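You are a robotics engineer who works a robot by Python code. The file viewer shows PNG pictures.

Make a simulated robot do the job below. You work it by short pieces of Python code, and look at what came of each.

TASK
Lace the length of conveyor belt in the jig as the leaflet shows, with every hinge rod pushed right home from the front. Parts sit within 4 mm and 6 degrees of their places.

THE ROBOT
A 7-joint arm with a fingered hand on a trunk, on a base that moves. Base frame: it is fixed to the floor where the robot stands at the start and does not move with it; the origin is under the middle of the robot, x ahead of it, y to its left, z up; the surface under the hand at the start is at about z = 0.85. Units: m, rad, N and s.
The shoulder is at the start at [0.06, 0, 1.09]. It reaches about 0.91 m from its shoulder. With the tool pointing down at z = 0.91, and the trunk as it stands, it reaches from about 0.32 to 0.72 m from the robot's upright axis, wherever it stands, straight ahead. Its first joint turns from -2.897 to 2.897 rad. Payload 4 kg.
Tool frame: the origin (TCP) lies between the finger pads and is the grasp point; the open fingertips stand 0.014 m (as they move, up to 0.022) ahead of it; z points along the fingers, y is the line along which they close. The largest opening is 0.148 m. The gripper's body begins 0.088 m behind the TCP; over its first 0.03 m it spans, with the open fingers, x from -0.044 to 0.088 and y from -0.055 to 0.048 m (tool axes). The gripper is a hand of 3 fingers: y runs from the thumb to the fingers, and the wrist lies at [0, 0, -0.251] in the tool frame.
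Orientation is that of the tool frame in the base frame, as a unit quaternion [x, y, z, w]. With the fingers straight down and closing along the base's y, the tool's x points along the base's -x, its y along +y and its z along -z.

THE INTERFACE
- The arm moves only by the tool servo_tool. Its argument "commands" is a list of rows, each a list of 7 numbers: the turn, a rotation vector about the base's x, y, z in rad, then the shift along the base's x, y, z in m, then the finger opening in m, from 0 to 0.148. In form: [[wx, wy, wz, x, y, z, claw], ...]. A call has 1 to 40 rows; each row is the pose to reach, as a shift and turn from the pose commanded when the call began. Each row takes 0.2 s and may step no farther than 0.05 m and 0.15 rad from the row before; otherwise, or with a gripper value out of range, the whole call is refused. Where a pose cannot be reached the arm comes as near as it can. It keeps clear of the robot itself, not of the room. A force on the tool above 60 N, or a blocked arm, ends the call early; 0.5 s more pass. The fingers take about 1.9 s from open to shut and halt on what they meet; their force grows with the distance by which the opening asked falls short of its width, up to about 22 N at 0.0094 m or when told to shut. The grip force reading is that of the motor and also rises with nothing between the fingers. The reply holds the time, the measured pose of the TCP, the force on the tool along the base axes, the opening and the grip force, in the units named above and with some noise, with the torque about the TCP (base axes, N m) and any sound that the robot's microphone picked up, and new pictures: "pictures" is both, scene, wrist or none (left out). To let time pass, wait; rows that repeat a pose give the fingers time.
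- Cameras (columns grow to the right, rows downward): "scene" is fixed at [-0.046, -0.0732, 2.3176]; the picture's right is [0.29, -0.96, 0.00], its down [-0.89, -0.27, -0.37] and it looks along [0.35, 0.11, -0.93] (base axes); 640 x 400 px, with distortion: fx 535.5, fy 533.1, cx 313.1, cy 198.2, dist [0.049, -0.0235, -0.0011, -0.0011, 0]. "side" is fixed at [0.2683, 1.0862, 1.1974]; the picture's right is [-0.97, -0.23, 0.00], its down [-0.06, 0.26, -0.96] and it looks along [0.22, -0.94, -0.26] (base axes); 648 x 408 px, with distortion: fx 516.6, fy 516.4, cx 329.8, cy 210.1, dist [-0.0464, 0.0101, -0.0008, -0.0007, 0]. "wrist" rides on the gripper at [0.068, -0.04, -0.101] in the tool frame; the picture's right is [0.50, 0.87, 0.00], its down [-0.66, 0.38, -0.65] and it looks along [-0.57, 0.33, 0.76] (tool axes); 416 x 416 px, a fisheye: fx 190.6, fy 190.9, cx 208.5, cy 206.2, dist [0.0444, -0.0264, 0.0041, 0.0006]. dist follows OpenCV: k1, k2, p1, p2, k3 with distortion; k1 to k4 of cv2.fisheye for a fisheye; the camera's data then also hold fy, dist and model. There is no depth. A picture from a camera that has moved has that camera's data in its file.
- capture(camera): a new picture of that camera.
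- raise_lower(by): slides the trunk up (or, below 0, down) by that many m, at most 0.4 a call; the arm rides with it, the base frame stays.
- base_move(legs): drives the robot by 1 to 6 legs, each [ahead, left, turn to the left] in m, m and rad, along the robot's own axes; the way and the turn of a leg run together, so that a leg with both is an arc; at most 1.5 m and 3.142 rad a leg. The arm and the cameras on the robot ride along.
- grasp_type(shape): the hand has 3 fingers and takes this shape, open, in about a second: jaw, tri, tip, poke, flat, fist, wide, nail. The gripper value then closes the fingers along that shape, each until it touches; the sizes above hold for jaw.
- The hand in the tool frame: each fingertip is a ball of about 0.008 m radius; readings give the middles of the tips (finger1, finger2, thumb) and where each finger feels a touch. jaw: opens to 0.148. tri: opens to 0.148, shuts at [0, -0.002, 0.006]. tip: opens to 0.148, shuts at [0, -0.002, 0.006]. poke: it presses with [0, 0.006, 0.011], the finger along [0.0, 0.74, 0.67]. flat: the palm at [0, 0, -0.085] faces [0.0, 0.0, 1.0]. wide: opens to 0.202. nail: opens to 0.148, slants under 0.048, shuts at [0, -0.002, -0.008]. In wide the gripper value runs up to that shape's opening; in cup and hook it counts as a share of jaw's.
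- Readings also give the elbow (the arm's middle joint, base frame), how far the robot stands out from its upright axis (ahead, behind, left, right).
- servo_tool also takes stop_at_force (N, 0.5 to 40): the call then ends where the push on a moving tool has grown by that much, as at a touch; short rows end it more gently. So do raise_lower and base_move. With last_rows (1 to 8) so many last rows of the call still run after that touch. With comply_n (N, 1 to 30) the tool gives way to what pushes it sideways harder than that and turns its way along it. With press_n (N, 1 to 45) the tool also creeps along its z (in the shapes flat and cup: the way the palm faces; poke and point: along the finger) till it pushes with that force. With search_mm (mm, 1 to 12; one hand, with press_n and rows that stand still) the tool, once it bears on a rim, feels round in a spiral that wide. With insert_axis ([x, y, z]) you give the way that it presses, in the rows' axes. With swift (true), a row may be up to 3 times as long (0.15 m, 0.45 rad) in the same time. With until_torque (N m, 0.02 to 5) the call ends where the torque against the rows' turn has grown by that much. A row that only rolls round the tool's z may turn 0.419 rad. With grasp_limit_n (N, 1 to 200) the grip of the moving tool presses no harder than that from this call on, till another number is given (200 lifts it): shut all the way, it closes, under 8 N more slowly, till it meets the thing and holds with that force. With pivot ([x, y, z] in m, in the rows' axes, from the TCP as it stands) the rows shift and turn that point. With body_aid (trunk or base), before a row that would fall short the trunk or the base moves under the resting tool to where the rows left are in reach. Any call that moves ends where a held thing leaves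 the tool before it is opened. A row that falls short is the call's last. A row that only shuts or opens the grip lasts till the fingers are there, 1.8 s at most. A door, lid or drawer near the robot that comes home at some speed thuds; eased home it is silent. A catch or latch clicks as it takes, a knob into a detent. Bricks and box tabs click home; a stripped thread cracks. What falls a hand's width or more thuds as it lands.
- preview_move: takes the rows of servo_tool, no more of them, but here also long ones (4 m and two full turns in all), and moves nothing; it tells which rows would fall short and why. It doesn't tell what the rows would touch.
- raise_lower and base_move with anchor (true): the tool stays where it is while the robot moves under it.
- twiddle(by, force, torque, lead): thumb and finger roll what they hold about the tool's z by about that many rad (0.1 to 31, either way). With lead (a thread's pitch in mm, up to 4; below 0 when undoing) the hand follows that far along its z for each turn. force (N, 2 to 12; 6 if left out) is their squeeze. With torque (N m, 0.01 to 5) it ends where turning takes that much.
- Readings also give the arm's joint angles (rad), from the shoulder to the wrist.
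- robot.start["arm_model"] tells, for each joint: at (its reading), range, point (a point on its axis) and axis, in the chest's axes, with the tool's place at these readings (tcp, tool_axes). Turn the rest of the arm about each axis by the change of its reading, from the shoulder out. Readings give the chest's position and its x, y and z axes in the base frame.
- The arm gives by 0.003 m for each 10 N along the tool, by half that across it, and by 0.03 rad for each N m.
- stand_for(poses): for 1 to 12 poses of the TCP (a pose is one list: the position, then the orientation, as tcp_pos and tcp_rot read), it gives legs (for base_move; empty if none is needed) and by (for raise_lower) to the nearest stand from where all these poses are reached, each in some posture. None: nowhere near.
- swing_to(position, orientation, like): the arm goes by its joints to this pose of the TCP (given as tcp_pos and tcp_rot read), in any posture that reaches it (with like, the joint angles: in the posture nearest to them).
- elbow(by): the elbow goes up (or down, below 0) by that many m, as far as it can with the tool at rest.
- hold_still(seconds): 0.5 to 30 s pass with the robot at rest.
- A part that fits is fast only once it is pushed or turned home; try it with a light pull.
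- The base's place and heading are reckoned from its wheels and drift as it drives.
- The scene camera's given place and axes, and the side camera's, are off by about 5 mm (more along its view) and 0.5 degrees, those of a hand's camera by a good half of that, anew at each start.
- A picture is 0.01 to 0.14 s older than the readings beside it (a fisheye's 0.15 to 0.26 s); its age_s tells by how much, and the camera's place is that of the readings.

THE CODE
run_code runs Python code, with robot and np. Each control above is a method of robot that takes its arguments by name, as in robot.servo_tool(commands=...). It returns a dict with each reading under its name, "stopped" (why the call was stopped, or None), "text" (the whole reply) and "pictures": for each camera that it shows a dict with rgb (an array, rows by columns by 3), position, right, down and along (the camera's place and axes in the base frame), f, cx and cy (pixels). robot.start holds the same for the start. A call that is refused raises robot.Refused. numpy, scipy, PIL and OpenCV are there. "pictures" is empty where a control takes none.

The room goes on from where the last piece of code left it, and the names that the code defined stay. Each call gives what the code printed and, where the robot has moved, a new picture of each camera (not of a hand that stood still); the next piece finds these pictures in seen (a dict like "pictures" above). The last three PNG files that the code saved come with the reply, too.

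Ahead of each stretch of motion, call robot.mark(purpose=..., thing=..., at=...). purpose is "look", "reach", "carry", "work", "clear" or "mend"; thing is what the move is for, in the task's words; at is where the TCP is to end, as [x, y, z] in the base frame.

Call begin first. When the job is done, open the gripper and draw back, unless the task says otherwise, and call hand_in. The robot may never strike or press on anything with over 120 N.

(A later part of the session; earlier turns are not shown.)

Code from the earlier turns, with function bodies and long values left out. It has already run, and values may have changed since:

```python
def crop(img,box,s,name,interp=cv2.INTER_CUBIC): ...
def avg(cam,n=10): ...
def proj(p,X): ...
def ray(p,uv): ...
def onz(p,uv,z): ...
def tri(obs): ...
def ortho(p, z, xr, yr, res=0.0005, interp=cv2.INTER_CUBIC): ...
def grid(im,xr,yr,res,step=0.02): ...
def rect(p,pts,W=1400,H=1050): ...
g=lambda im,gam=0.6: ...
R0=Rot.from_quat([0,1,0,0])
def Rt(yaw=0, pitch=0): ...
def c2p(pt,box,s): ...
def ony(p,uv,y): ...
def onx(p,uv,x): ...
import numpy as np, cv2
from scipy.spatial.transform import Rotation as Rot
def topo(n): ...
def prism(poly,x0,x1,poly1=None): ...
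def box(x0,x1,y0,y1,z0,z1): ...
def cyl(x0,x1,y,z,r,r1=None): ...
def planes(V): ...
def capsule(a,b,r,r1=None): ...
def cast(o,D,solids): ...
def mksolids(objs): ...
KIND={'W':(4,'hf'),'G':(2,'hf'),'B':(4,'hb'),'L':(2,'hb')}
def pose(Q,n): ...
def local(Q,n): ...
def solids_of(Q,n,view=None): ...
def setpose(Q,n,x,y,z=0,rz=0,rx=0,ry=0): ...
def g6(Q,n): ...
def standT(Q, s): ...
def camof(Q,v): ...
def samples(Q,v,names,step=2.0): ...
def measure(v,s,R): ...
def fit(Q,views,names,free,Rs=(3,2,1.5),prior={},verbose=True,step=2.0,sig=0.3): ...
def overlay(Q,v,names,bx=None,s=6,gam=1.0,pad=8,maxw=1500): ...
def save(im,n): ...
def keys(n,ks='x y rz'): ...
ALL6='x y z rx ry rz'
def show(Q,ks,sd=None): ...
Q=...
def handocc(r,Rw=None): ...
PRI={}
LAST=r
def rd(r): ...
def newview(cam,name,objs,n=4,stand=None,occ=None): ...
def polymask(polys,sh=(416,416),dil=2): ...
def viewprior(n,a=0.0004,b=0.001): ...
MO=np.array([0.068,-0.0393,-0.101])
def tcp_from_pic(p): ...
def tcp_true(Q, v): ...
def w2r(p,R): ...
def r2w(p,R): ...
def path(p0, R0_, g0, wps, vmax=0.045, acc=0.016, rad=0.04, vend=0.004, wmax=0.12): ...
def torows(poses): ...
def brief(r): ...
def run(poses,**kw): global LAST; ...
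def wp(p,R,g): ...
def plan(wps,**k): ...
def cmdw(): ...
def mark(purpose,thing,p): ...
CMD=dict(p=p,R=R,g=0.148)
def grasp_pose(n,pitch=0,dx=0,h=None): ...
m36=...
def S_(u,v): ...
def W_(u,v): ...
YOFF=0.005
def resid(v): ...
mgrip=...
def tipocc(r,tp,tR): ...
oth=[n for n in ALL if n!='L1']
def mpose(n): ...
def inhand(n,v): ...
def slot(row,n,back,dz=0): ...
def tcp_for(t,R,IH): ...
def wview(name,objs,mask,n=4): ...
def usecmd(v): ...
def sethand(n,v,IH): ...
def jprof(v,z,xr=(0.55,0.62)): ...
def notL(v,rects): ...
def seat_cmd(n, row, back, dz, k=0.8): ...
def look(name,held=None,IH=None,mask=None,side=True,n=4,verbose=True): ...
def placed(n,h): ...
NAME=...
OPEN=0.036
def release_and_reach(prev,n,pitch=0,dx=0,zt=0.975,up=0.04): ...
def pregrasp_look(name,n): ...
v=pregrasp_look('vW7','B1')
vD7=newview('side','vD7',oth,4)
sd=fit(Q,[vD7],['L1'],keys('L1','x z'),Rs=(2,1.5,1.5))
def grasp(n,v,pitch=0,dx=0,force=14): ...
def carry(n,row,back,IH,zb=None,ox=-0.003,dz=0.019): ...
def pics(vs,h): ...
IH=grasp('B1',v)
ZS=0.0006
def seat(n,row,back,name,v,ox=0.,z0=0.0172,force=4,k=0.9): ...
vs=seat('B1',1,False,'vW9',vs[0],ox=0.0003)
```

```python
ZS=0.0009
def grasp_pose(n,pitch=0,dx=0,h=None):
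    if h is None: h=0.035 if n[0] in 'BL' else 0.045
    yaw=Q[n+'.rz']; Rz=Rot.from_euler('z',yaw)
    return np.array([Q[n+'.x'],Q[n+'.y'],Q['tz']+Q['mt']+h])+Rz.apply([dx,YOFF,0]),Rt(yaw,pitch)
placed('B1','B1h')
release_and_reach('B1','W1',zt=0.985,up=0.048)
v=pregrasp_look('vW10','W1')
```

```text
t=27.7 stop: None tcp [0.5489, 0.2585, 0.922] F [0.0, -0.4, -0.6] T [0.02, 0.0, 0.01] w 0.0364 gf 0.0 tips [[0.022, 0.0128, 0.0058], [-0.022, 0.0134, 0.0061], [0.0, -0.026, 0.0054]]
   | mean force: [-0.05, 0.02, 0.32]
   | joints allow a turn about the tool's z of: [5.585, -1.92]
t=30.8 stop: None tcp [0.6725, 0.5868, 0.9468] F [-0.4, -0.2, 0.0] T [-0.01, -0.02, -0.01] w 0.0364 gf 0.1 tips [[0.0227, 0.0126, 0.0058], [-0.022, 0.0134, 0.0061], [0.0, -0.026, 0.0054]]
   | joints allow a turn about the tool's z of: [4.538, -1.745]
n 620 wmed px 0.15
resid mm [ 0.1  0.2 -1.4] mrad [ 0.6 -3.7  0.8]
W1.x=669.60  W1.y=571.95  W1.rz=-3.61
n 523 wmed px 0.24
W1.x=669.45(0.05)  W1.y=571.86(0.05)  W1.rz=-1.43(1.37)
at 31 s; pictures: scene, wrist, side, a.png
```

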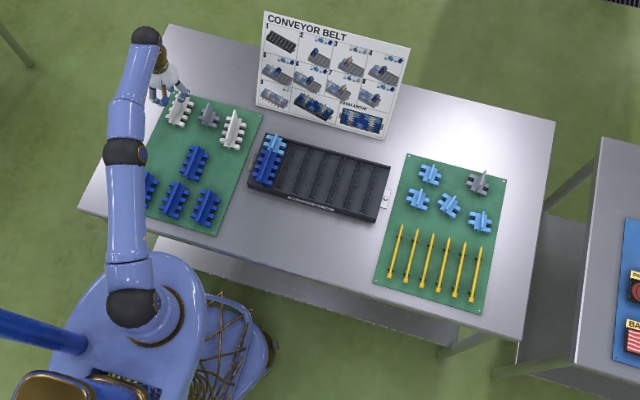

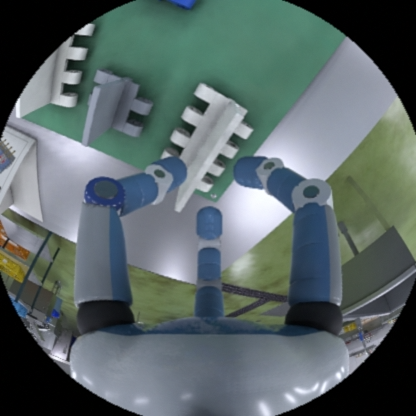

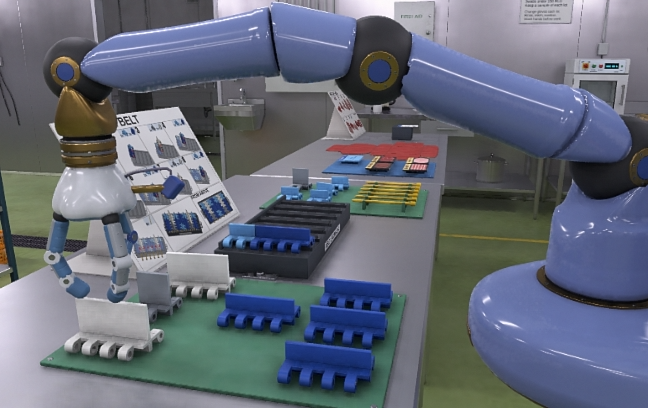

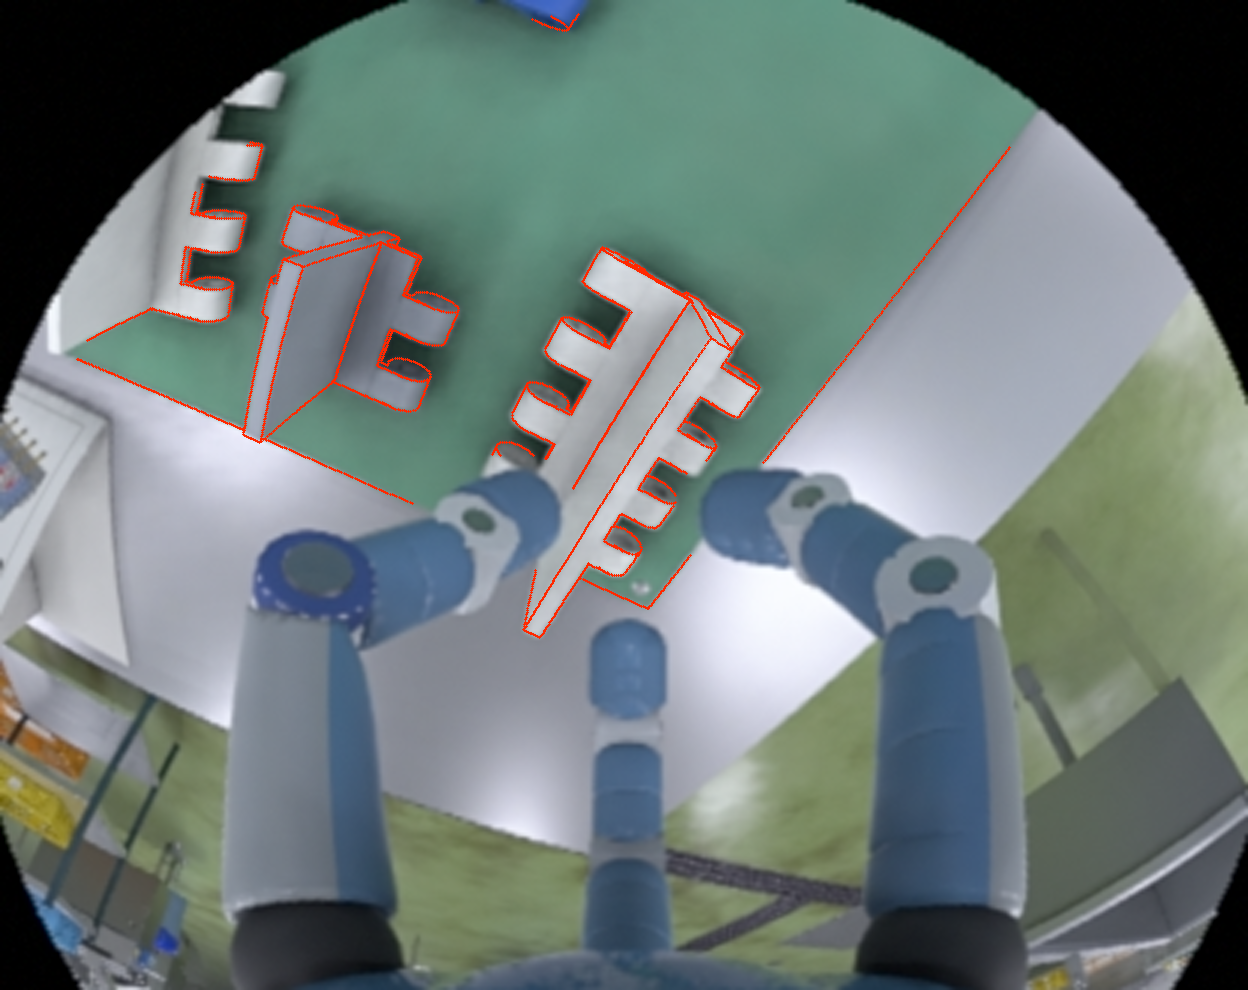

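```python
def preroll(IH,a=0.04):
    c=np.array([0,-0.004,0.006]); dR=Rot.from_rotvec([-a,0,0]); return c+dR.apply(IH[0]-c),dR*IH[1]
IH=grasp('W1',v)
assert 0.004<LAST['gripper_width']<0.011 and LAST['grasp_force']>8
IH=preroll(IH)
carry('W1',2,True,IH,zb=0.95,ox=-0.002,dz=0.021)
vs=look('vW11','W1h',IH); print(slot(2,'W1',True,0.021)[0]); pics(vs,'W1h')
```

```text
t=33.3 stop: None tcp [0.6711, 0.5854, 0.902] F [-0.2, -0.4, 1.0] T [0.0, 0.02, 0.0] w 0.0073 gf 0.2 tips [[0.0088, 0.0061, 0.0072], [-0.0102, 0.006, 0.0061], [0.0, -0.0149, 0.0056]]
   | touch: [[0.0092, -0.0015, 0.0068], -, [-0.0001, -0.008, 0.0064]]
   | joints allow a turn about the tool's z of: [4.538, -1.745]
n 478 wmed px 0.20
n 482 wmed px 0.24
in hand mm [ 0.2 -3.8 46.3] mrad [ 2.  4. 21.]
Traceback (most recent call last):
  File "code27", line 5, in <module>
    assert 0.004<LAST['gripper_width']<0.011 and LAST['grasp_force']>8
           ^^^^^^^^^^^^^^^^^^^^^^^^^^^^^^^^^^^^^^^^^^^^^^^^^^^^^^^^^^^
AssertionError
at 33 s; pictures: scene, wrist, side
```

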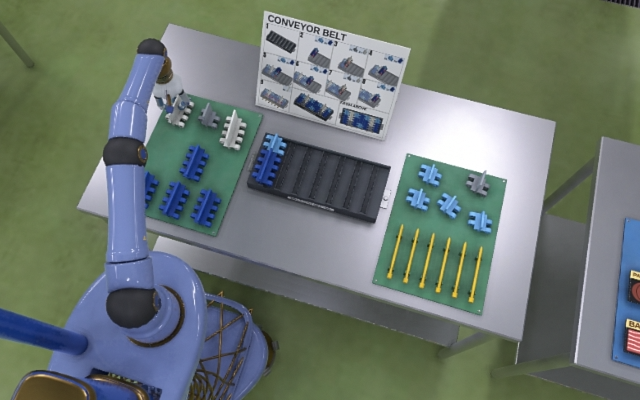

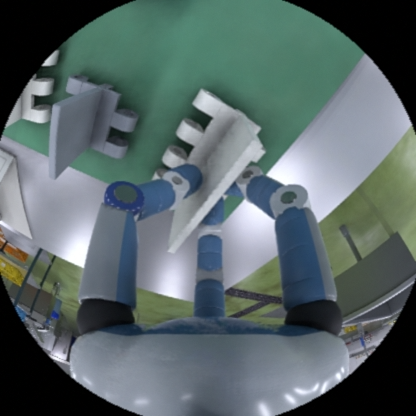

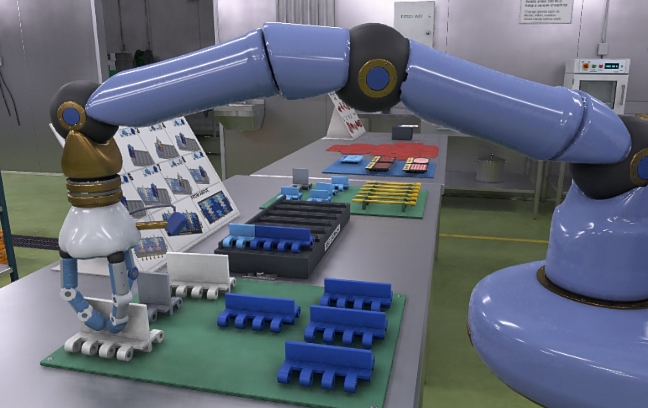

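```python
r=robot.hold_still(seconds=0.5); LAST=r; brief(r)
assert 0.004<LAST['gripper_width']<0.011 and LAST['grasp_force']>8
IH=preroll(IH)
carry('W1',2,True,IH,zb=0.95,ox=-0.002,dz=0.021)
vs=look('vW11','W1h',IH); print(slot(2,'W1',True,0.021)[0]); pics(vs,'W1h')
```

```text
t=33.8 stop: None tcp [0.6708, 0.5853, 0.9007] F [0.2, -0.5, 0.4] T [-0.01, -0.03, -0.02] w 0.006 gf 14.1 tips [[0.0047, 0.003, 0.0054], [-0.0068, 0.0039, 0.0053], [-0.0002, -0.0129, 0.0056]]
   | mean force: [-0.19, 0.14, 0.51]
   | touch: [[0.0016, 0.0009, 0.0049], -, [0.0002, -0.0082, 0.0054]]
t=37.3 stop: None tcp [0.601, 0.2083, 0.9573] F [0.2, -0.8, -1.3] T [-0.01, 0.02, 0.01] w 0.0065 gf 14.5 tips [[0.0047, 0.003, 0.0054], [-0.0059, 0.0036, 0.0044], [-0.0002, -0.0129, 0.0056]]
   | touch: [-, -, [0.0001, -0.0082, 0.005]]
   | joints allow a turn about the tool's z of: [5.411, -1.396]
n 2799 wmed px 0.14
resid mm [ 0.9 -0.2 -1. ] mrad [-2.5  3.  -3.5]
W1h.x=597.63  W1h.y=194.44  W1h.z=908.73  W1h.rx=-2.48  W1h.ry=3.03  W1h.rz=-5.80
n 671 wmed px 0.14
W1h.x=597.58(0.08)  W1h.y=194.03(0.07)  W1h.z=911.51(0.17)  W1h.rx=10.02(1.64)  W1h.ry=17.59(2.69)  W1h.rz=12.93(1.36)
[0.59885042 0.19470846 0.9096697 ]
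at 37 s; pictures: scene, wrist, side, a.png, b.png
```

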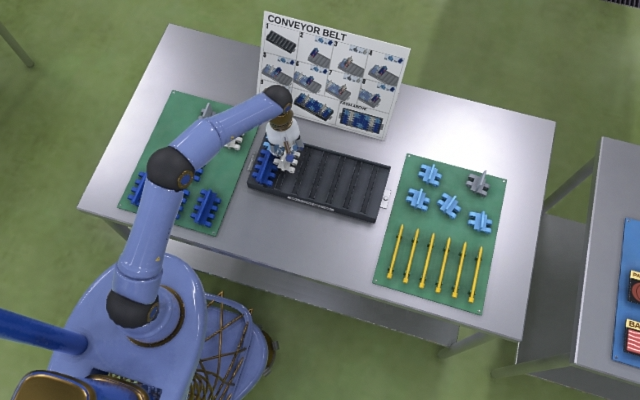

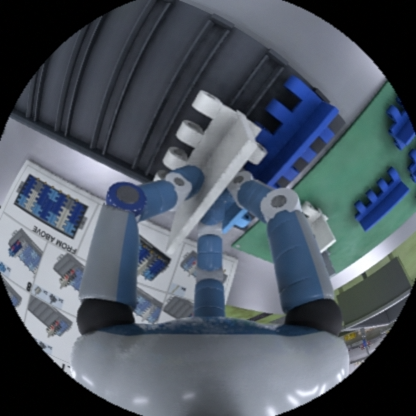

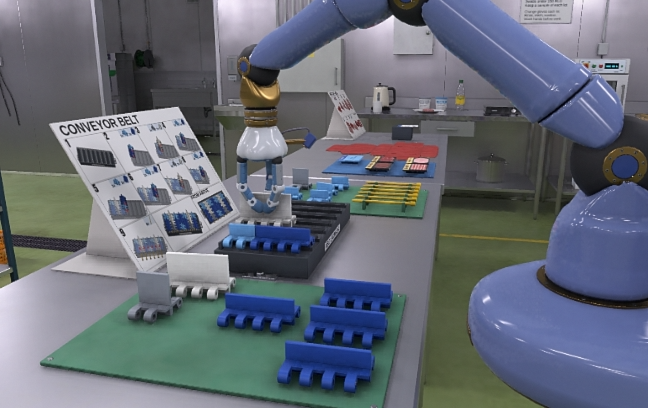

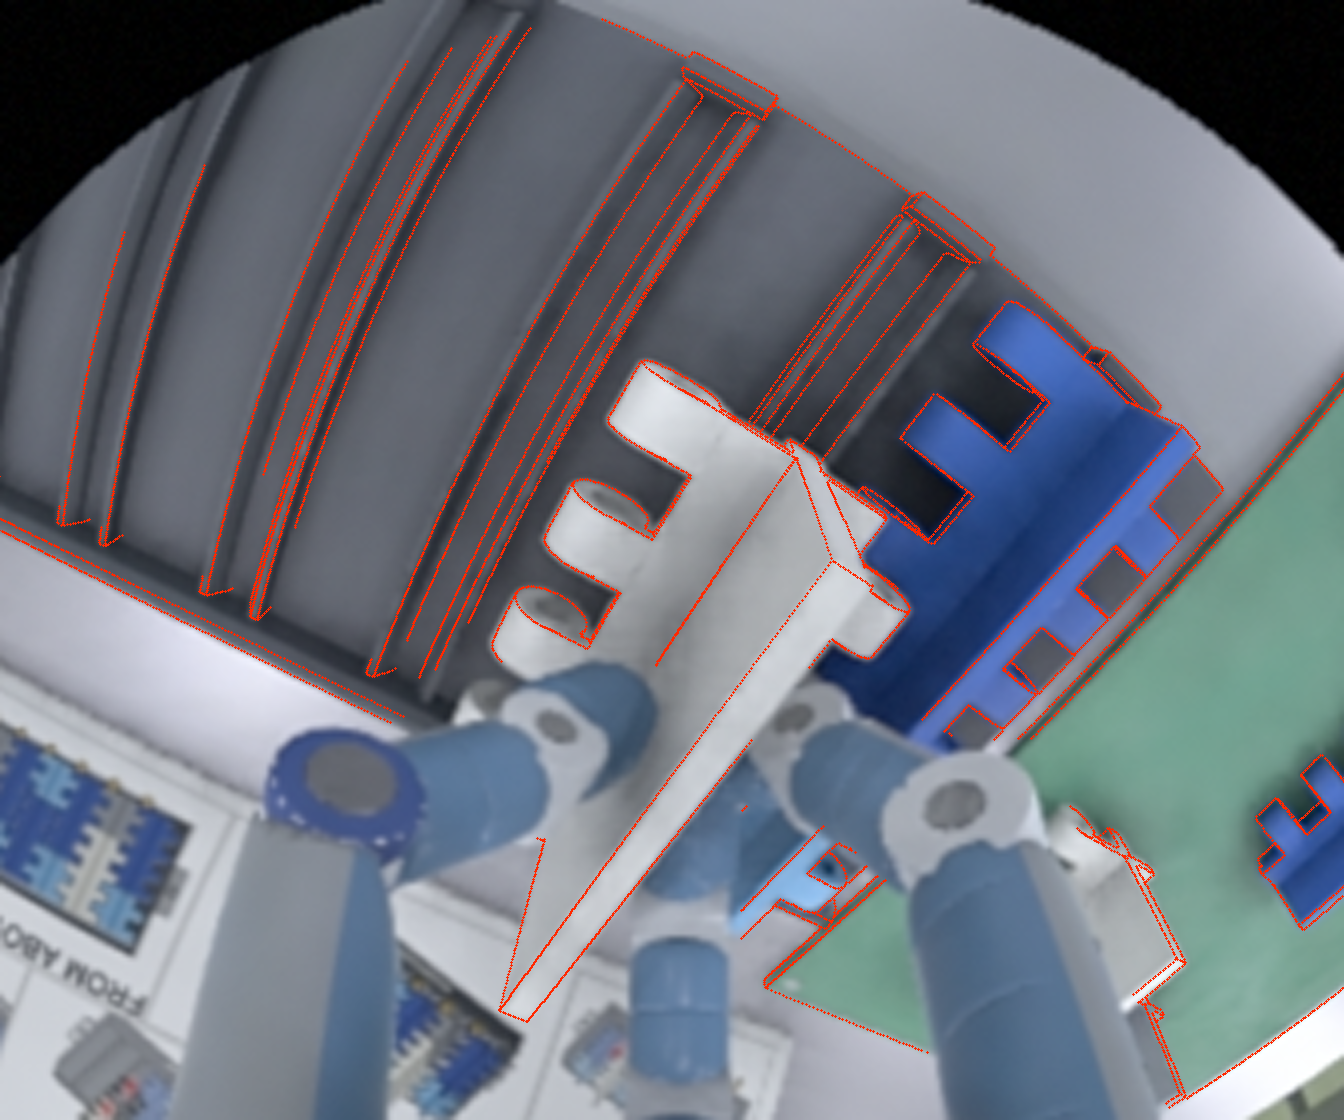

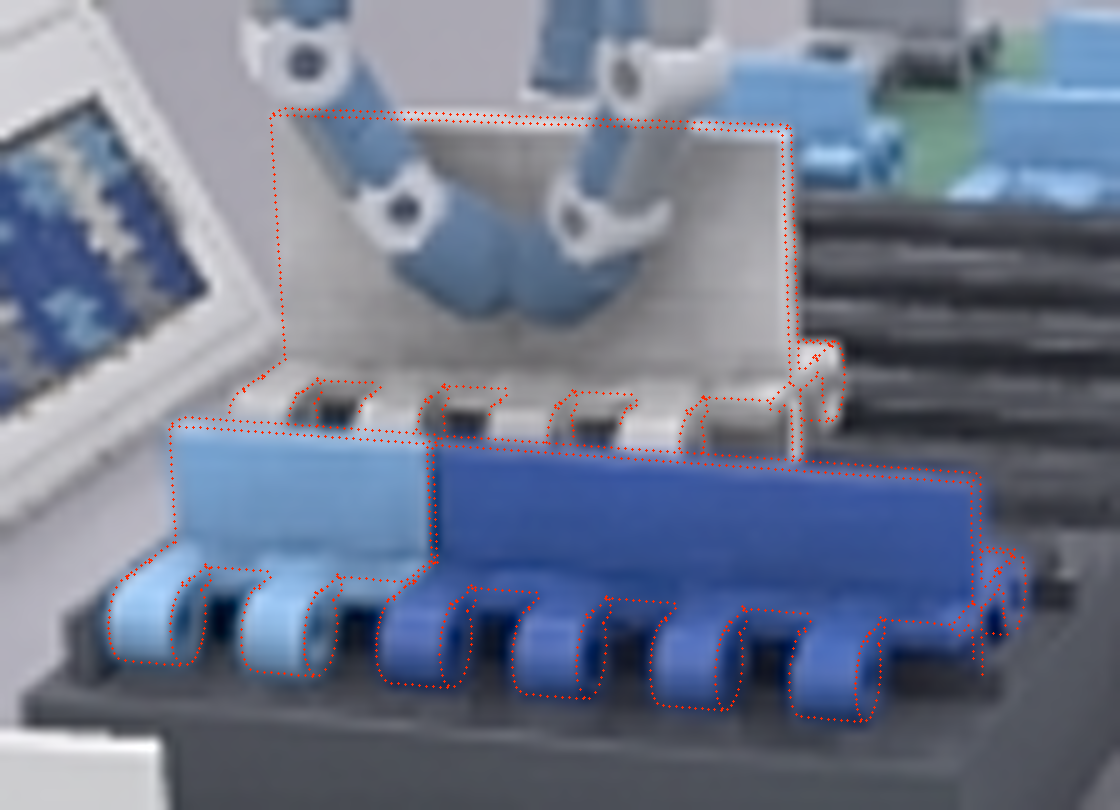

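```python
PL={'L1':(1,True),'B1':(1,False)}
def offs(n): 
    t,R=mpose(n); ts,Rs=slot(PL[n][0],n,PL[n][1],ZS); return t-ts
def nbr(vs,row):
    ns=[n for n in PL if PL[n][0] in (row-1,row)]; fr=sum([keys(n) for n in ns],[])
    pr={k:(Q[k],0.0004 if '.r' not in k else 0.004) for k in fr}
    sd=fit(Q,vs,ns,fr,Rs=(2,1.5),prior=pr,verbose=False)
    for n in ns: print(n,PL[n],'off mm',(offs(n)*1e3).round(2),'sd %.2f'%(sd[n+'.x']*1e3),'rz %.0f'%(1e3*(Q[n+'.rz']-Q['J.rz'])))
    return ns
nbr(vs,2)
ox=np.clip(np.mean([offs(n)[0] for n in ('L1','B1')]),-0.0005,0.0005)
vs=seat('W1',2,True,'vW12',vs[0],ox=ox,z0=0.019)
```

```text
L1 (1, True) off mm [ 0.64 -1.12  0.39] sd 0.18 rz -1
B1 (1, False) off mm [ 0.35 -0.74  0.24] sd 0.05 rz -0
t=38.9 stop: None tcp [0.6005, 0.2085, 0.9335] F [-0.4, -0.2, 3.0] T [-0.01, -0.02, -0.04] w 0.0066 gf 14.7 tips [[0.0047, 0.003, 0.0054], [-0.0059, 0.0036, 0.0044], [-0.0002, -0.0129, 0.0056]]
   | touch: [-, -, [0.0004, -0.0077, 0.0047]]
   | joints allow a turn about the tool's z of: [5.411, -1.571]
n 2309 wmed px 0.13
resid mm [-0.8  0.2  1.6] mrad [ 3.1 -2.2  3.1]
W1h.x=597.82  W1h.y=195.31  W1h.z=890.28  W1h.rx=6.44  W1h.ry=-3.53  W1h.rz=4.36
n 576 wmed px 0.13
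W1h.x=598.07(0.10)  W1h.y=194.88(0.08)  W1h.z=890.12(0.19)  W1h.rx=-4.98(1.76)  W1h.ry=-5.64(3.02)  W1h.rz=-0.68(1.51)
OFF mm [-0.8  0.2  0.6] mrad [-5. -6.  2.]
at 39 s; pictures: scene, wrist, side, a.png, b.png
```

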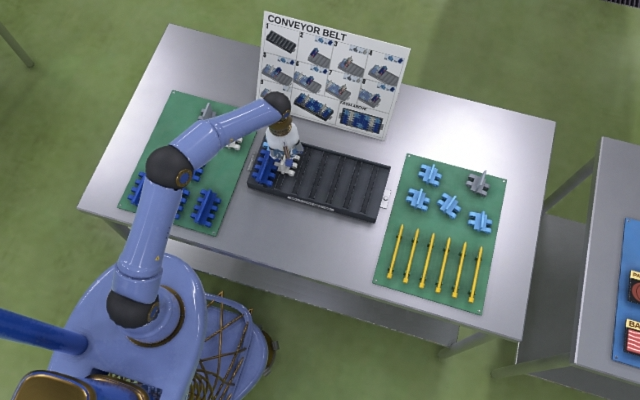

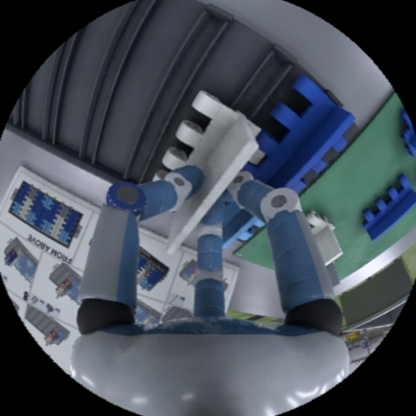

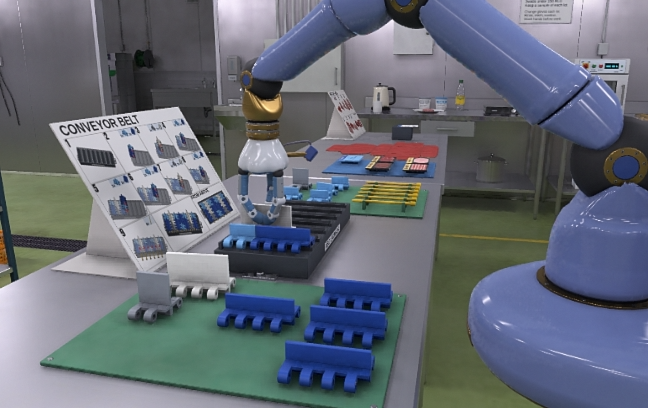

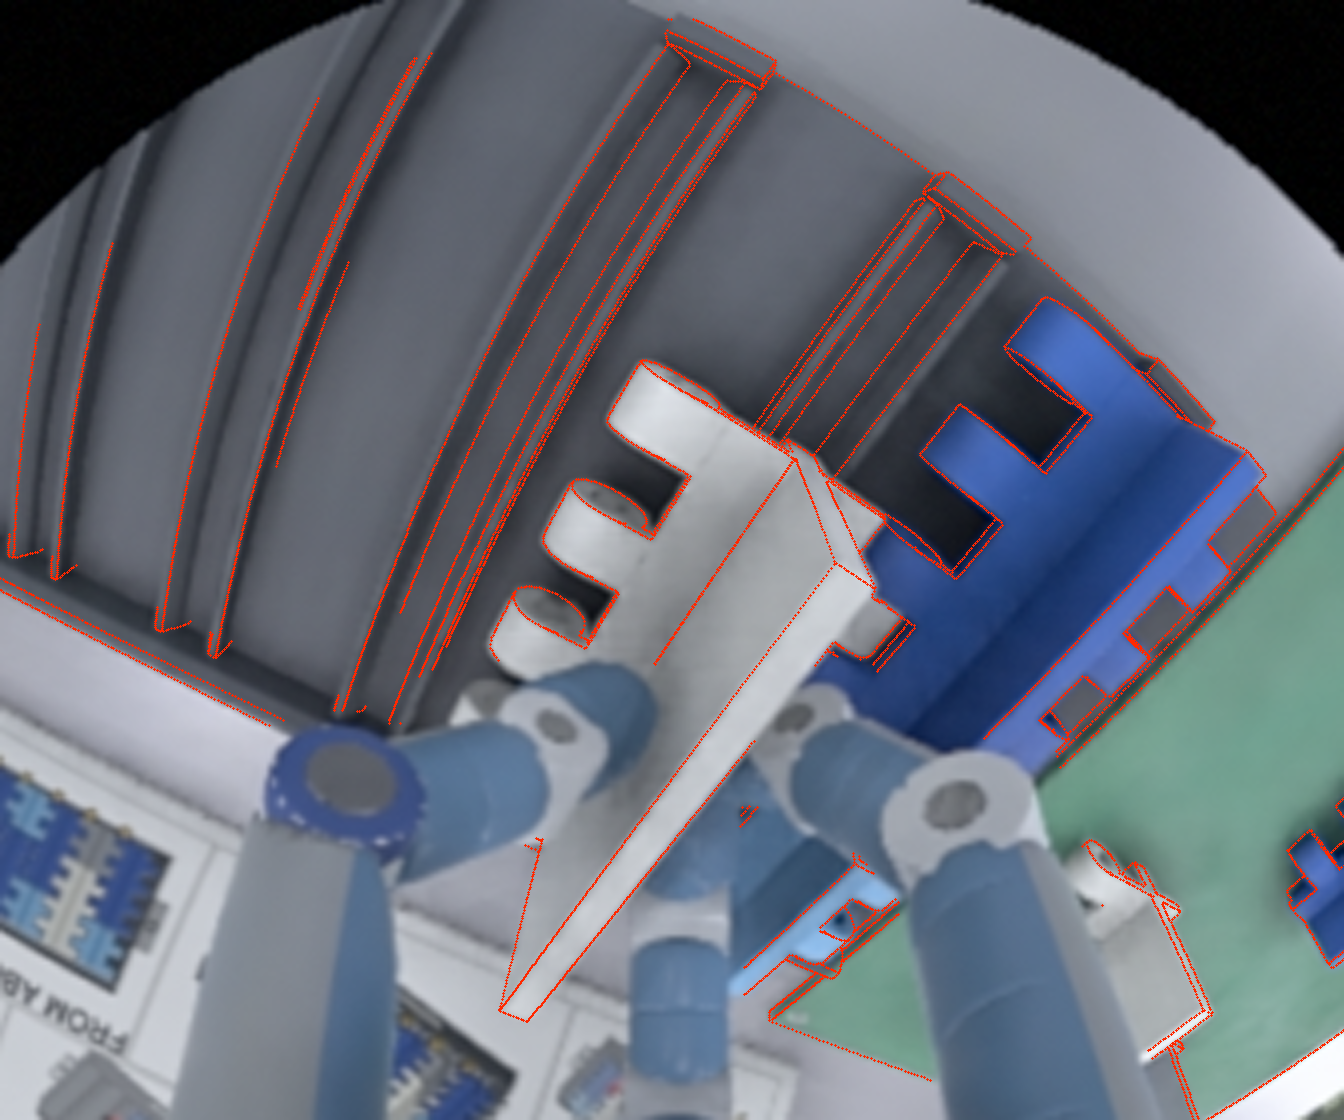

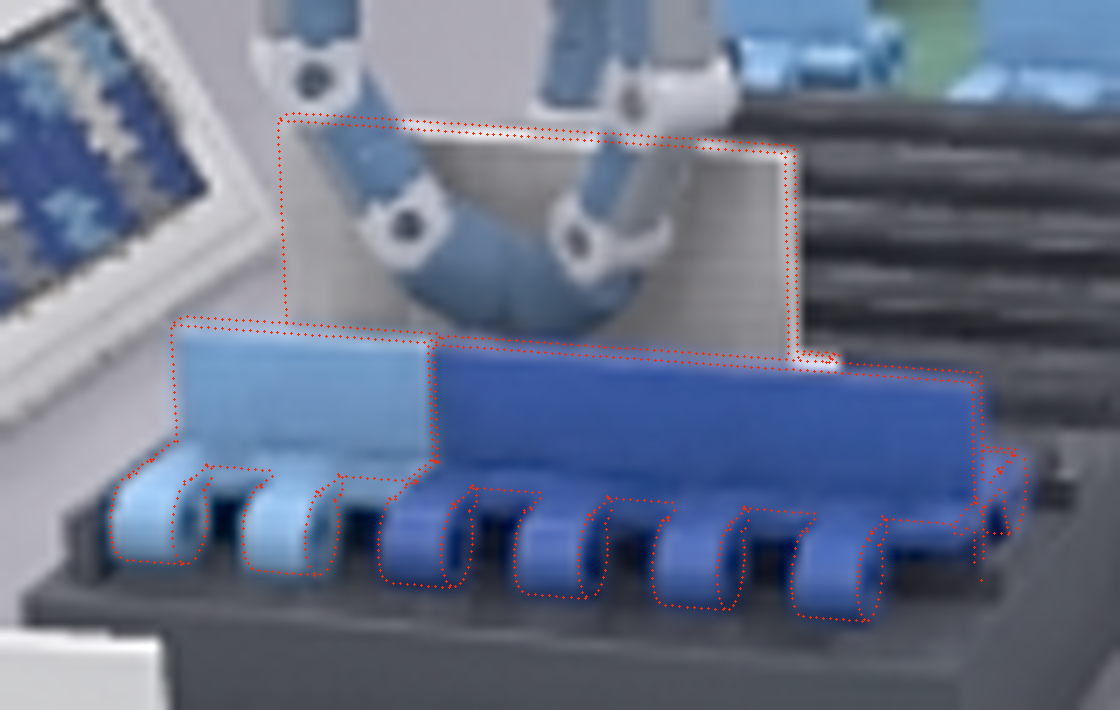

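```python
def nudge(n,d,dz=0.0006):
    cp,cR=cmdw(); ps=[wp(cp+[d*u,0,dz],cR,0) for u in (0.55,1)]
    mark('carry',NAME[n[0]],cp+[d,0,0]); return run(ps,stop_at_force=4)
IH=inhand('W1h',vs[0])
nudge('W1',0.0016)
vs=look('vW13','W1h',IH); placed('W1','W1h'); PL['W1']=(2,True); print(offs('W1')*1e3)
release_and_reach('W1','G1',zt=0.995,up=0.048)
v=pregrasp_look('vW14','G1')
```

```text
t=39.8 stop: None tcp [0.6019, 0.2087, 0.9345] F [-1.6, -0.2, 2.0] T [-0.01, 0.03, -0.04] w 0.0066 gf 13.8 tips [[0.0047, 0.003, 0.0054], [-0.0059, 0.0036, 0.0044], [-0.0002, -0.0129, 0.0056]]
   | touch: [-, -, [-0.0001, -0.0078, 0.0047]]
   | joints allow a turn about the tool's z of: [5.411, -1.571]
n 2292 wmed px 0.13
resid mm [-0.3 -0.  -0.1] mrad [ 2.2 -1.3  3. ]
W1h.x=600.14  W1h.y=194.64  W1h.z=889.06  W1h.rx=-5.85  W1h.ry=-4.73  W1h.rz=-0.75
n 586 wmed px 0.14
W1h.x=599.47(0.10)  W1h.y=194.85(0.08)  W1h.z=889.34(0.18)  W1h.rx=3.18(1.71)  W1h.ry=10.28(3.18)  W1h.rz=-1.37(1.51)
[ 0.61842133  0.14202605 -0.2304208 ]
t=41.3 stop: None tcp [0.6027, 0.2091, 0.9332] F [-0.6, -0.3, 0.4] T [0.0, -0.01, 0.01] w 0.035 gf 0.0 tips [[0.0221, 0.0128, 0.0056], [-0.023, 0.0137, 0.005], [0.0, -0.0256, 0.006]]
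   | mean force: [-0.27, -0.19, 0.67]
   | joints allow a turn about the tool's z of: [5.411, -1.571]
t=44.0 stop: None tcp [0.6716, 0.4899, 0.947] F [0.8, -0.5, 0.0] T [-0.02, 0.02, 0.0] w 0.0351 gf 0.0 tips [[0.0226, 0.0136, 0.0064], [-0.023, 0.0137, 0.005], [0.0, -0.0256, 0.006]]
   | joints allow a turn about the tool's z of: [4.712, -1.571]
n 922 wmed px 0.14
resid mm [-0.2 -0.2  1.4] mrad [ 1.5 -5.8  3.1]
G1.x=669.44  G1.y=474.78  G1.rz=-3.92
n 334 wmed px 0.13
G1.x=669.42(0.08)  G1.y=474.63(0.08)  G1.rz=-3.21(2.94)
at 44 s; pictures: scene, wrist, side, a.png
```

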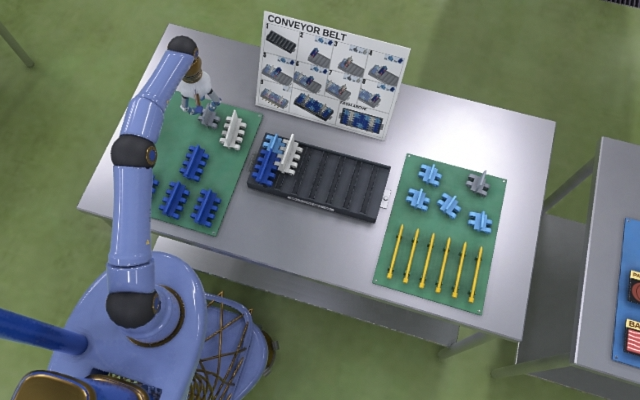

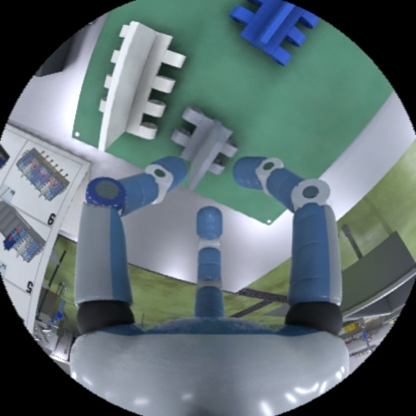

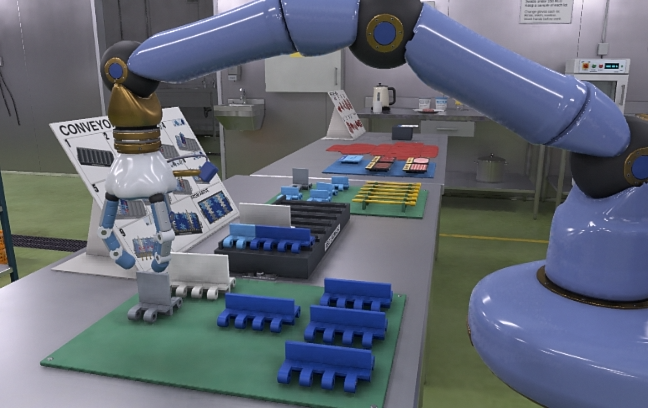

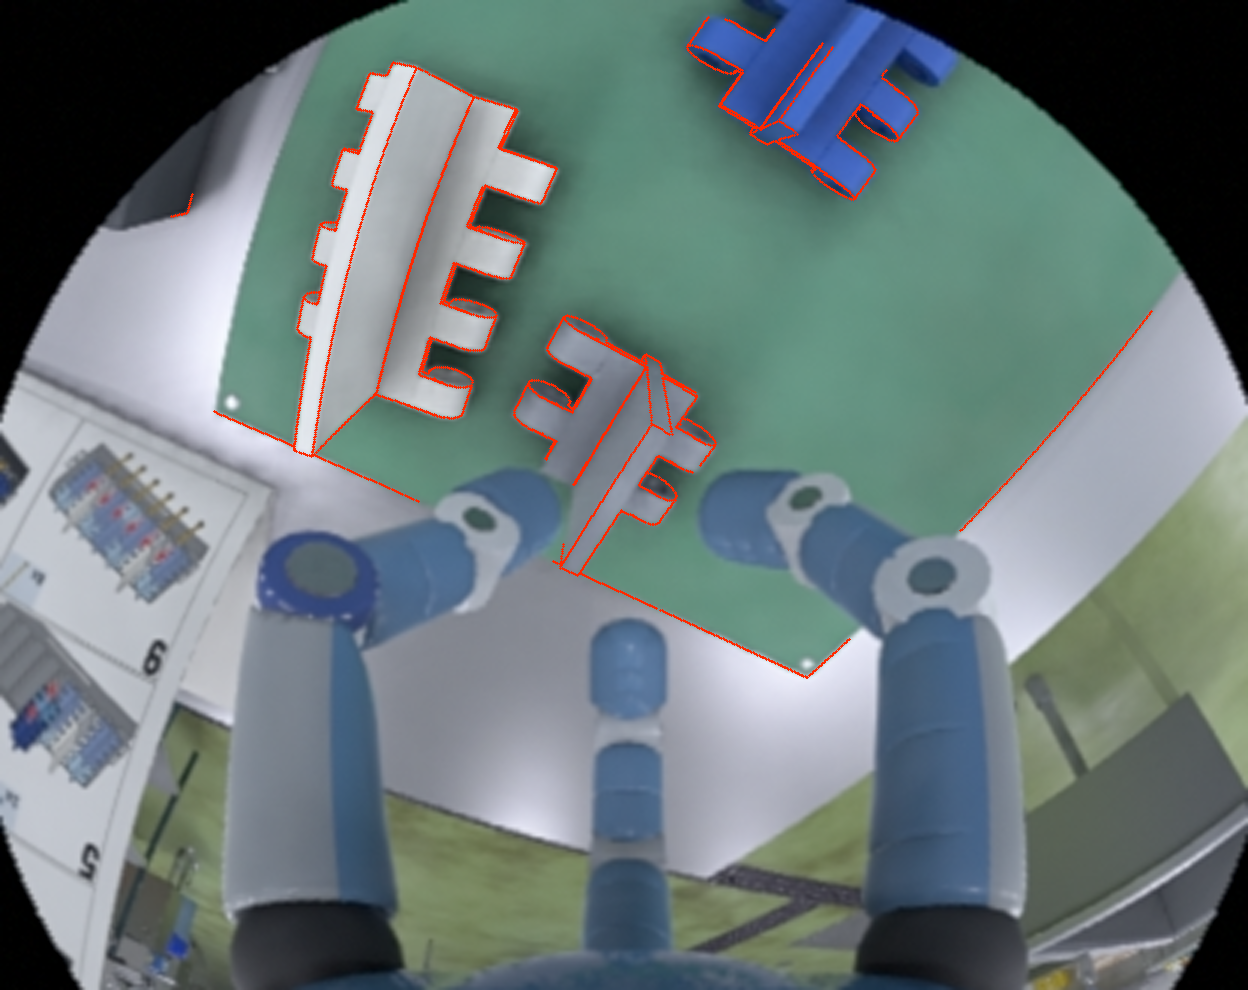

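```python
s=open('geo3.py').read()
i0=s.index("    for n in range(1,60):"); i1=s.index("    return [(np.array([np.interp(x,s,pts")
s=s[:i0]+'''    sg=np.linspace(0,L,400); h=sg[1]; Pg=np.stack([np.interp(sg,s,pts[:,j]) for j in range(3)],1); k=max(1,int(0.004/h))
    kap=np.zeros(400); kap[k:-k]=np.linalg.norm(Pg[2*k:]-2*Pg[k:-k]+Pg[:-2*k],axis=1)/(k*h)**2
    vv=np.minimum(vmax,np.maximum(0.018,np.sqrt(8*0.003/(kap+1e-6)))); vv[0]=0.003; vv[-1]=0.001
    for i in range(1,400): vv[i]=min(vv[i],np.sqrt(vv[i-1]**2+2*acc*h))
    for i in range(398,-1,-1): vv[i]=min(vv[i],np.sqrt(vv[i+1]**2+2*acc*0.8*h))
    tt=np.r_[0,np.cumsum(2*h/(vv[1:]+vv[:-1]))]; n=int(np.ceil(tt[-1]))
    q=np.interp(np.arange(1,n+1)*tt[-1]/n,tt,sg); u=np.clip(np.interp(q,s,us),0,len(Ps)-1)
'''+s[i1:]
open('geo3.py','w').write(s); exec(s)
def handpts(g):
    P=[]
    for i,a in enumerate((np.pi/6,5*np.pi/6,-np.pi/2)):
        u=np.array([np.cos(a),np.sin(a),0]); rr=g/2+0.008 if g>0.006 else (0.007 if i<2 else 0.012); f=np.clip((rr-0.007)/0.019,0,1.5)
        J=[u*(rr+0.002)+[0,0,0.0055],u*(0.029+0.011*f)+[0,0,-0.005-0.004*f-(0.006 if i==2 else 0)],u*(0.045+0.008*f)+[0,0,-0.04],u*0.036+[0,0,-0.09]]
        for a_,b_ in zip(J,J[1:]): P+=[a_+(b_-a_)*t for t in (0,0.33,0.67)]
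    P+=[MO,MO*[1.15,1.15,1.05]]
    return np.array(P),0.0105
def sdist(X,names):
    best=np.full(len(X),1.);who=np.zeros(len(X),int)
    for k,n in enumerate(names):
        for V in solids_of(Q,n):
            lo=V.min(0)-0.03;hi=V.max(0)+0.03; m=np.nonzero(((X>lo)&(X<hi)).all(1))[0]
            if len(m):
                N,d=planes(V); e=(X[m]@N.T-d).max(1); e=np.maximum(e,np.linalg.norm(np.maximum(0,np.maximum(V.min(0)-X[m],X[m]-V.max(0))),axis=1)) if True else e
                b=e<best[m]; best[m[b]]=e[b]; who[m[b]]=k
    return best,who
def check(ps,held=None,IH=None,skip=(),zmin=None):
    seq=[(CMD['p'],CMD['R'],CMD['g'])]+list(ps); names=[n for n in oth if n not in skip]; H=[];B=[]
    if held:
        LV=local(Q,held); LP=np.concatenate([np.concatenate([V[:len(V)//2]*(1-t)+V[len(V)//2:]*t for t in np.linspace(0,1,2+int(np.ptp(V[:,0])/0.008))]) for V in LV]); LP=IH[1].apply(LP)+IH[0]
    for a,b in zip(seq,seq[1:]):
        for t in (0.25,0.5,0.75,1):
            p,R=r2w(a[0]*(1-t)+b[0]*t,b[1]); hp,rad=handpts(b[2]); H.append(R.apply(hp)+p)
            if held and np.linalg.norm(p-cmdw()[0])>0.012: B.append(R.apply(LP)+p)
    H=np.concatenate(H); d,w=sdist(H,names); i=d.argmin(); out=d[i]-rad; msg='clear: hand %.1f mm (%s)'%(out*1e3,names[w[i]])
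    if B:
        B=np.concatenate(B); d,w=sdist(B,names); i=d.argmin(); msg+=', part %.1f mm (%s at %s)'%(d[i]*1e3,names[w[i]],B[i].round(3)); out=min(out,d[i])
    print(msg,len(ps),'rows'); return out
def grasp(n,v,pitch=0,dx=0,force=14):
    ep,eR=resid(v); gp,gR=grasp_pose(n,pitch,dx); gp=gp-ep*0.7
    ps=plan([wp(gp,gR,OPEN)],acc=0.016); assert check(ps,skip=[n])>0.002
    ps+=[(ps[-1][0],ps[-1][1],0.0)]*2
    mark('reach',NAME[n[0]],gp); r=run(ps,grasp_limit_n=force)
    oth.remove(n); h=n+'h'; setpose(Q,h,Q[n+'.x'],Q[n+'.y'],Q['tz']+Q['mt'],Q[n+'.rz'])
    v=wview('g'+n,oth+[h],mgrip,3); fit(Q,[v],oth,viewprior('g'+n,0.0015,0.005),Rs=(4,3,2),prior=PRI,verbose=False); v['occ']=tipocc(LAST,*tcp_true(Q,v))
    sd=fit(Q,[v],[h],keys(h),Rs=(3,2,1.5)); IH=inhand(h,v); print('in hand mm',(IH[0]*1e3).round(1),'mrad',((IH[1]*R0.inv()).as_rotvec()*1e3).round(0))
    return IH
def carry(n,row,back,IH,zb,ox=-0.003,dz=0.021,via=(0,0),lift=(0,0),go=True):
    cp,cR=cmdw(); t,R=slot(row,n,back,dz); hp,hR=tcp_for(t+[ox,0,0],R,IH)
    hh=hp[2]-t[2]; zt=zb+hh
    ps=plan([wp([cp[0]+lift[0],cp[1]+lift[1],zt],cR,0),wp([hp[0]+via[0],hp[1]+via[1],zt],hR,0),wp(hp,hR,0)],rad=0.03)
    c=check(ps,n+'h',IH); pv=robot.preview_move(commands=torows(ps))['text'].split('\n')[0]; print(pv)
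    if not go: return
    assert c>0.002 and 'every row' in pv
    mark('carry',NAME[n[0]],hp-[ox,0,dz]); return run(ps)
IH=grasp('G1',v)
assert 0.004<LAST['gripper_width']<0.011 and len([l for l in LAST['text'].split('\n') if l.startswith('touch')])
IH=preroll(IH,0.045)
carry('G1',2,False,IH,zb=0.965,ox=-0.0035,via=(-0.018,0))
vs=look('vW15','G1h',IH); print(slot(2,'G1',False,0.021)[0]); nbr(vs,2); pics(vs,'G1h')
```

```text
clear: hand 28.3 mm (W2) 4 rows
t=46.8 stop: None tcp [0.6719, 0.489, 0.8981] F [0.2, -0.1, -0.7] T [-0.02, 0.02, 0.04] w 0.0069 gf 14.0 tips [[0.0071, 0.0055, 0.0061], [-0.0094, 0.0051, 0.0053], [-0.0003, -0.0143, 0.0063]]
   | mean force: [0.17, 0.08, 0.14]
   | touch: [[0.0076, 0.0, 0.0058], [-0.0085, -0.001, 0.0053], [-0.0001, -0.0062, 0.0059]]
   | joints allow a turn about the tool's z of: [4.712, -1.745]
n 306 wmed px 0.14
in hand mm [-0.2 -4.1 43.1] mrad [ 1.  6. -9.]
clear: hand 6.0 mm (W1), part 4.3 mm (B1 at [0.507 0.22  0.911]) 16 rows
every row is in reach
t=50.4 stop: None tcp [0.5212, 0.2075, 0.9534] F [0.0, -0.2, 0.1] T [0.01, 0.0, 0.0] w 0.0061 gf 13.9 tips [[0.0062, 0.004, 0.005], [-0.006, 0.0047, 0.0043], [-0.0009, -0.0118, 0.0052]]
   | touch: [-, -, [0.0001, -0.0071, 0.0056]]
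   | joints allow a turn about the tool's z of: [5.76, -1.745]
n 2790 wmed px 0.22
resid mm [-1.4 -0.3  1.8] mrad [ 1.5  0.2 -1.1]
G1h.x=517.70  G1h.y=194.64  G1h.z=911.46  G1h.rx=1.50  G1h.ry=0.23  G1h.rz=-3.37
n 423 wmed px 0.24
G1h.x=517.54(0.15)  G1h.y=195.00(0.10)  G1h.z=912.29(0.26)  G1h.rx=4.00(2.46)  G1h.ry=13.14(4.26)  G1h.rz=-7.44(2.77)
[0.52265062 0.19488326 0.9096697 ]
L1 (1, True) off mm [ 0.34 -0.88  0.39] sd 0.21 rz 0
B1 (1, False) off mm [-0.55 -0.62  0.24] sd 0.09 rz -2
W1 (2, True) off mm [ 0.72  0.12 -0.23] sd 0.23 rz -3
at 50 s; pictures: scene, wrist, side, a.png, b.png
```

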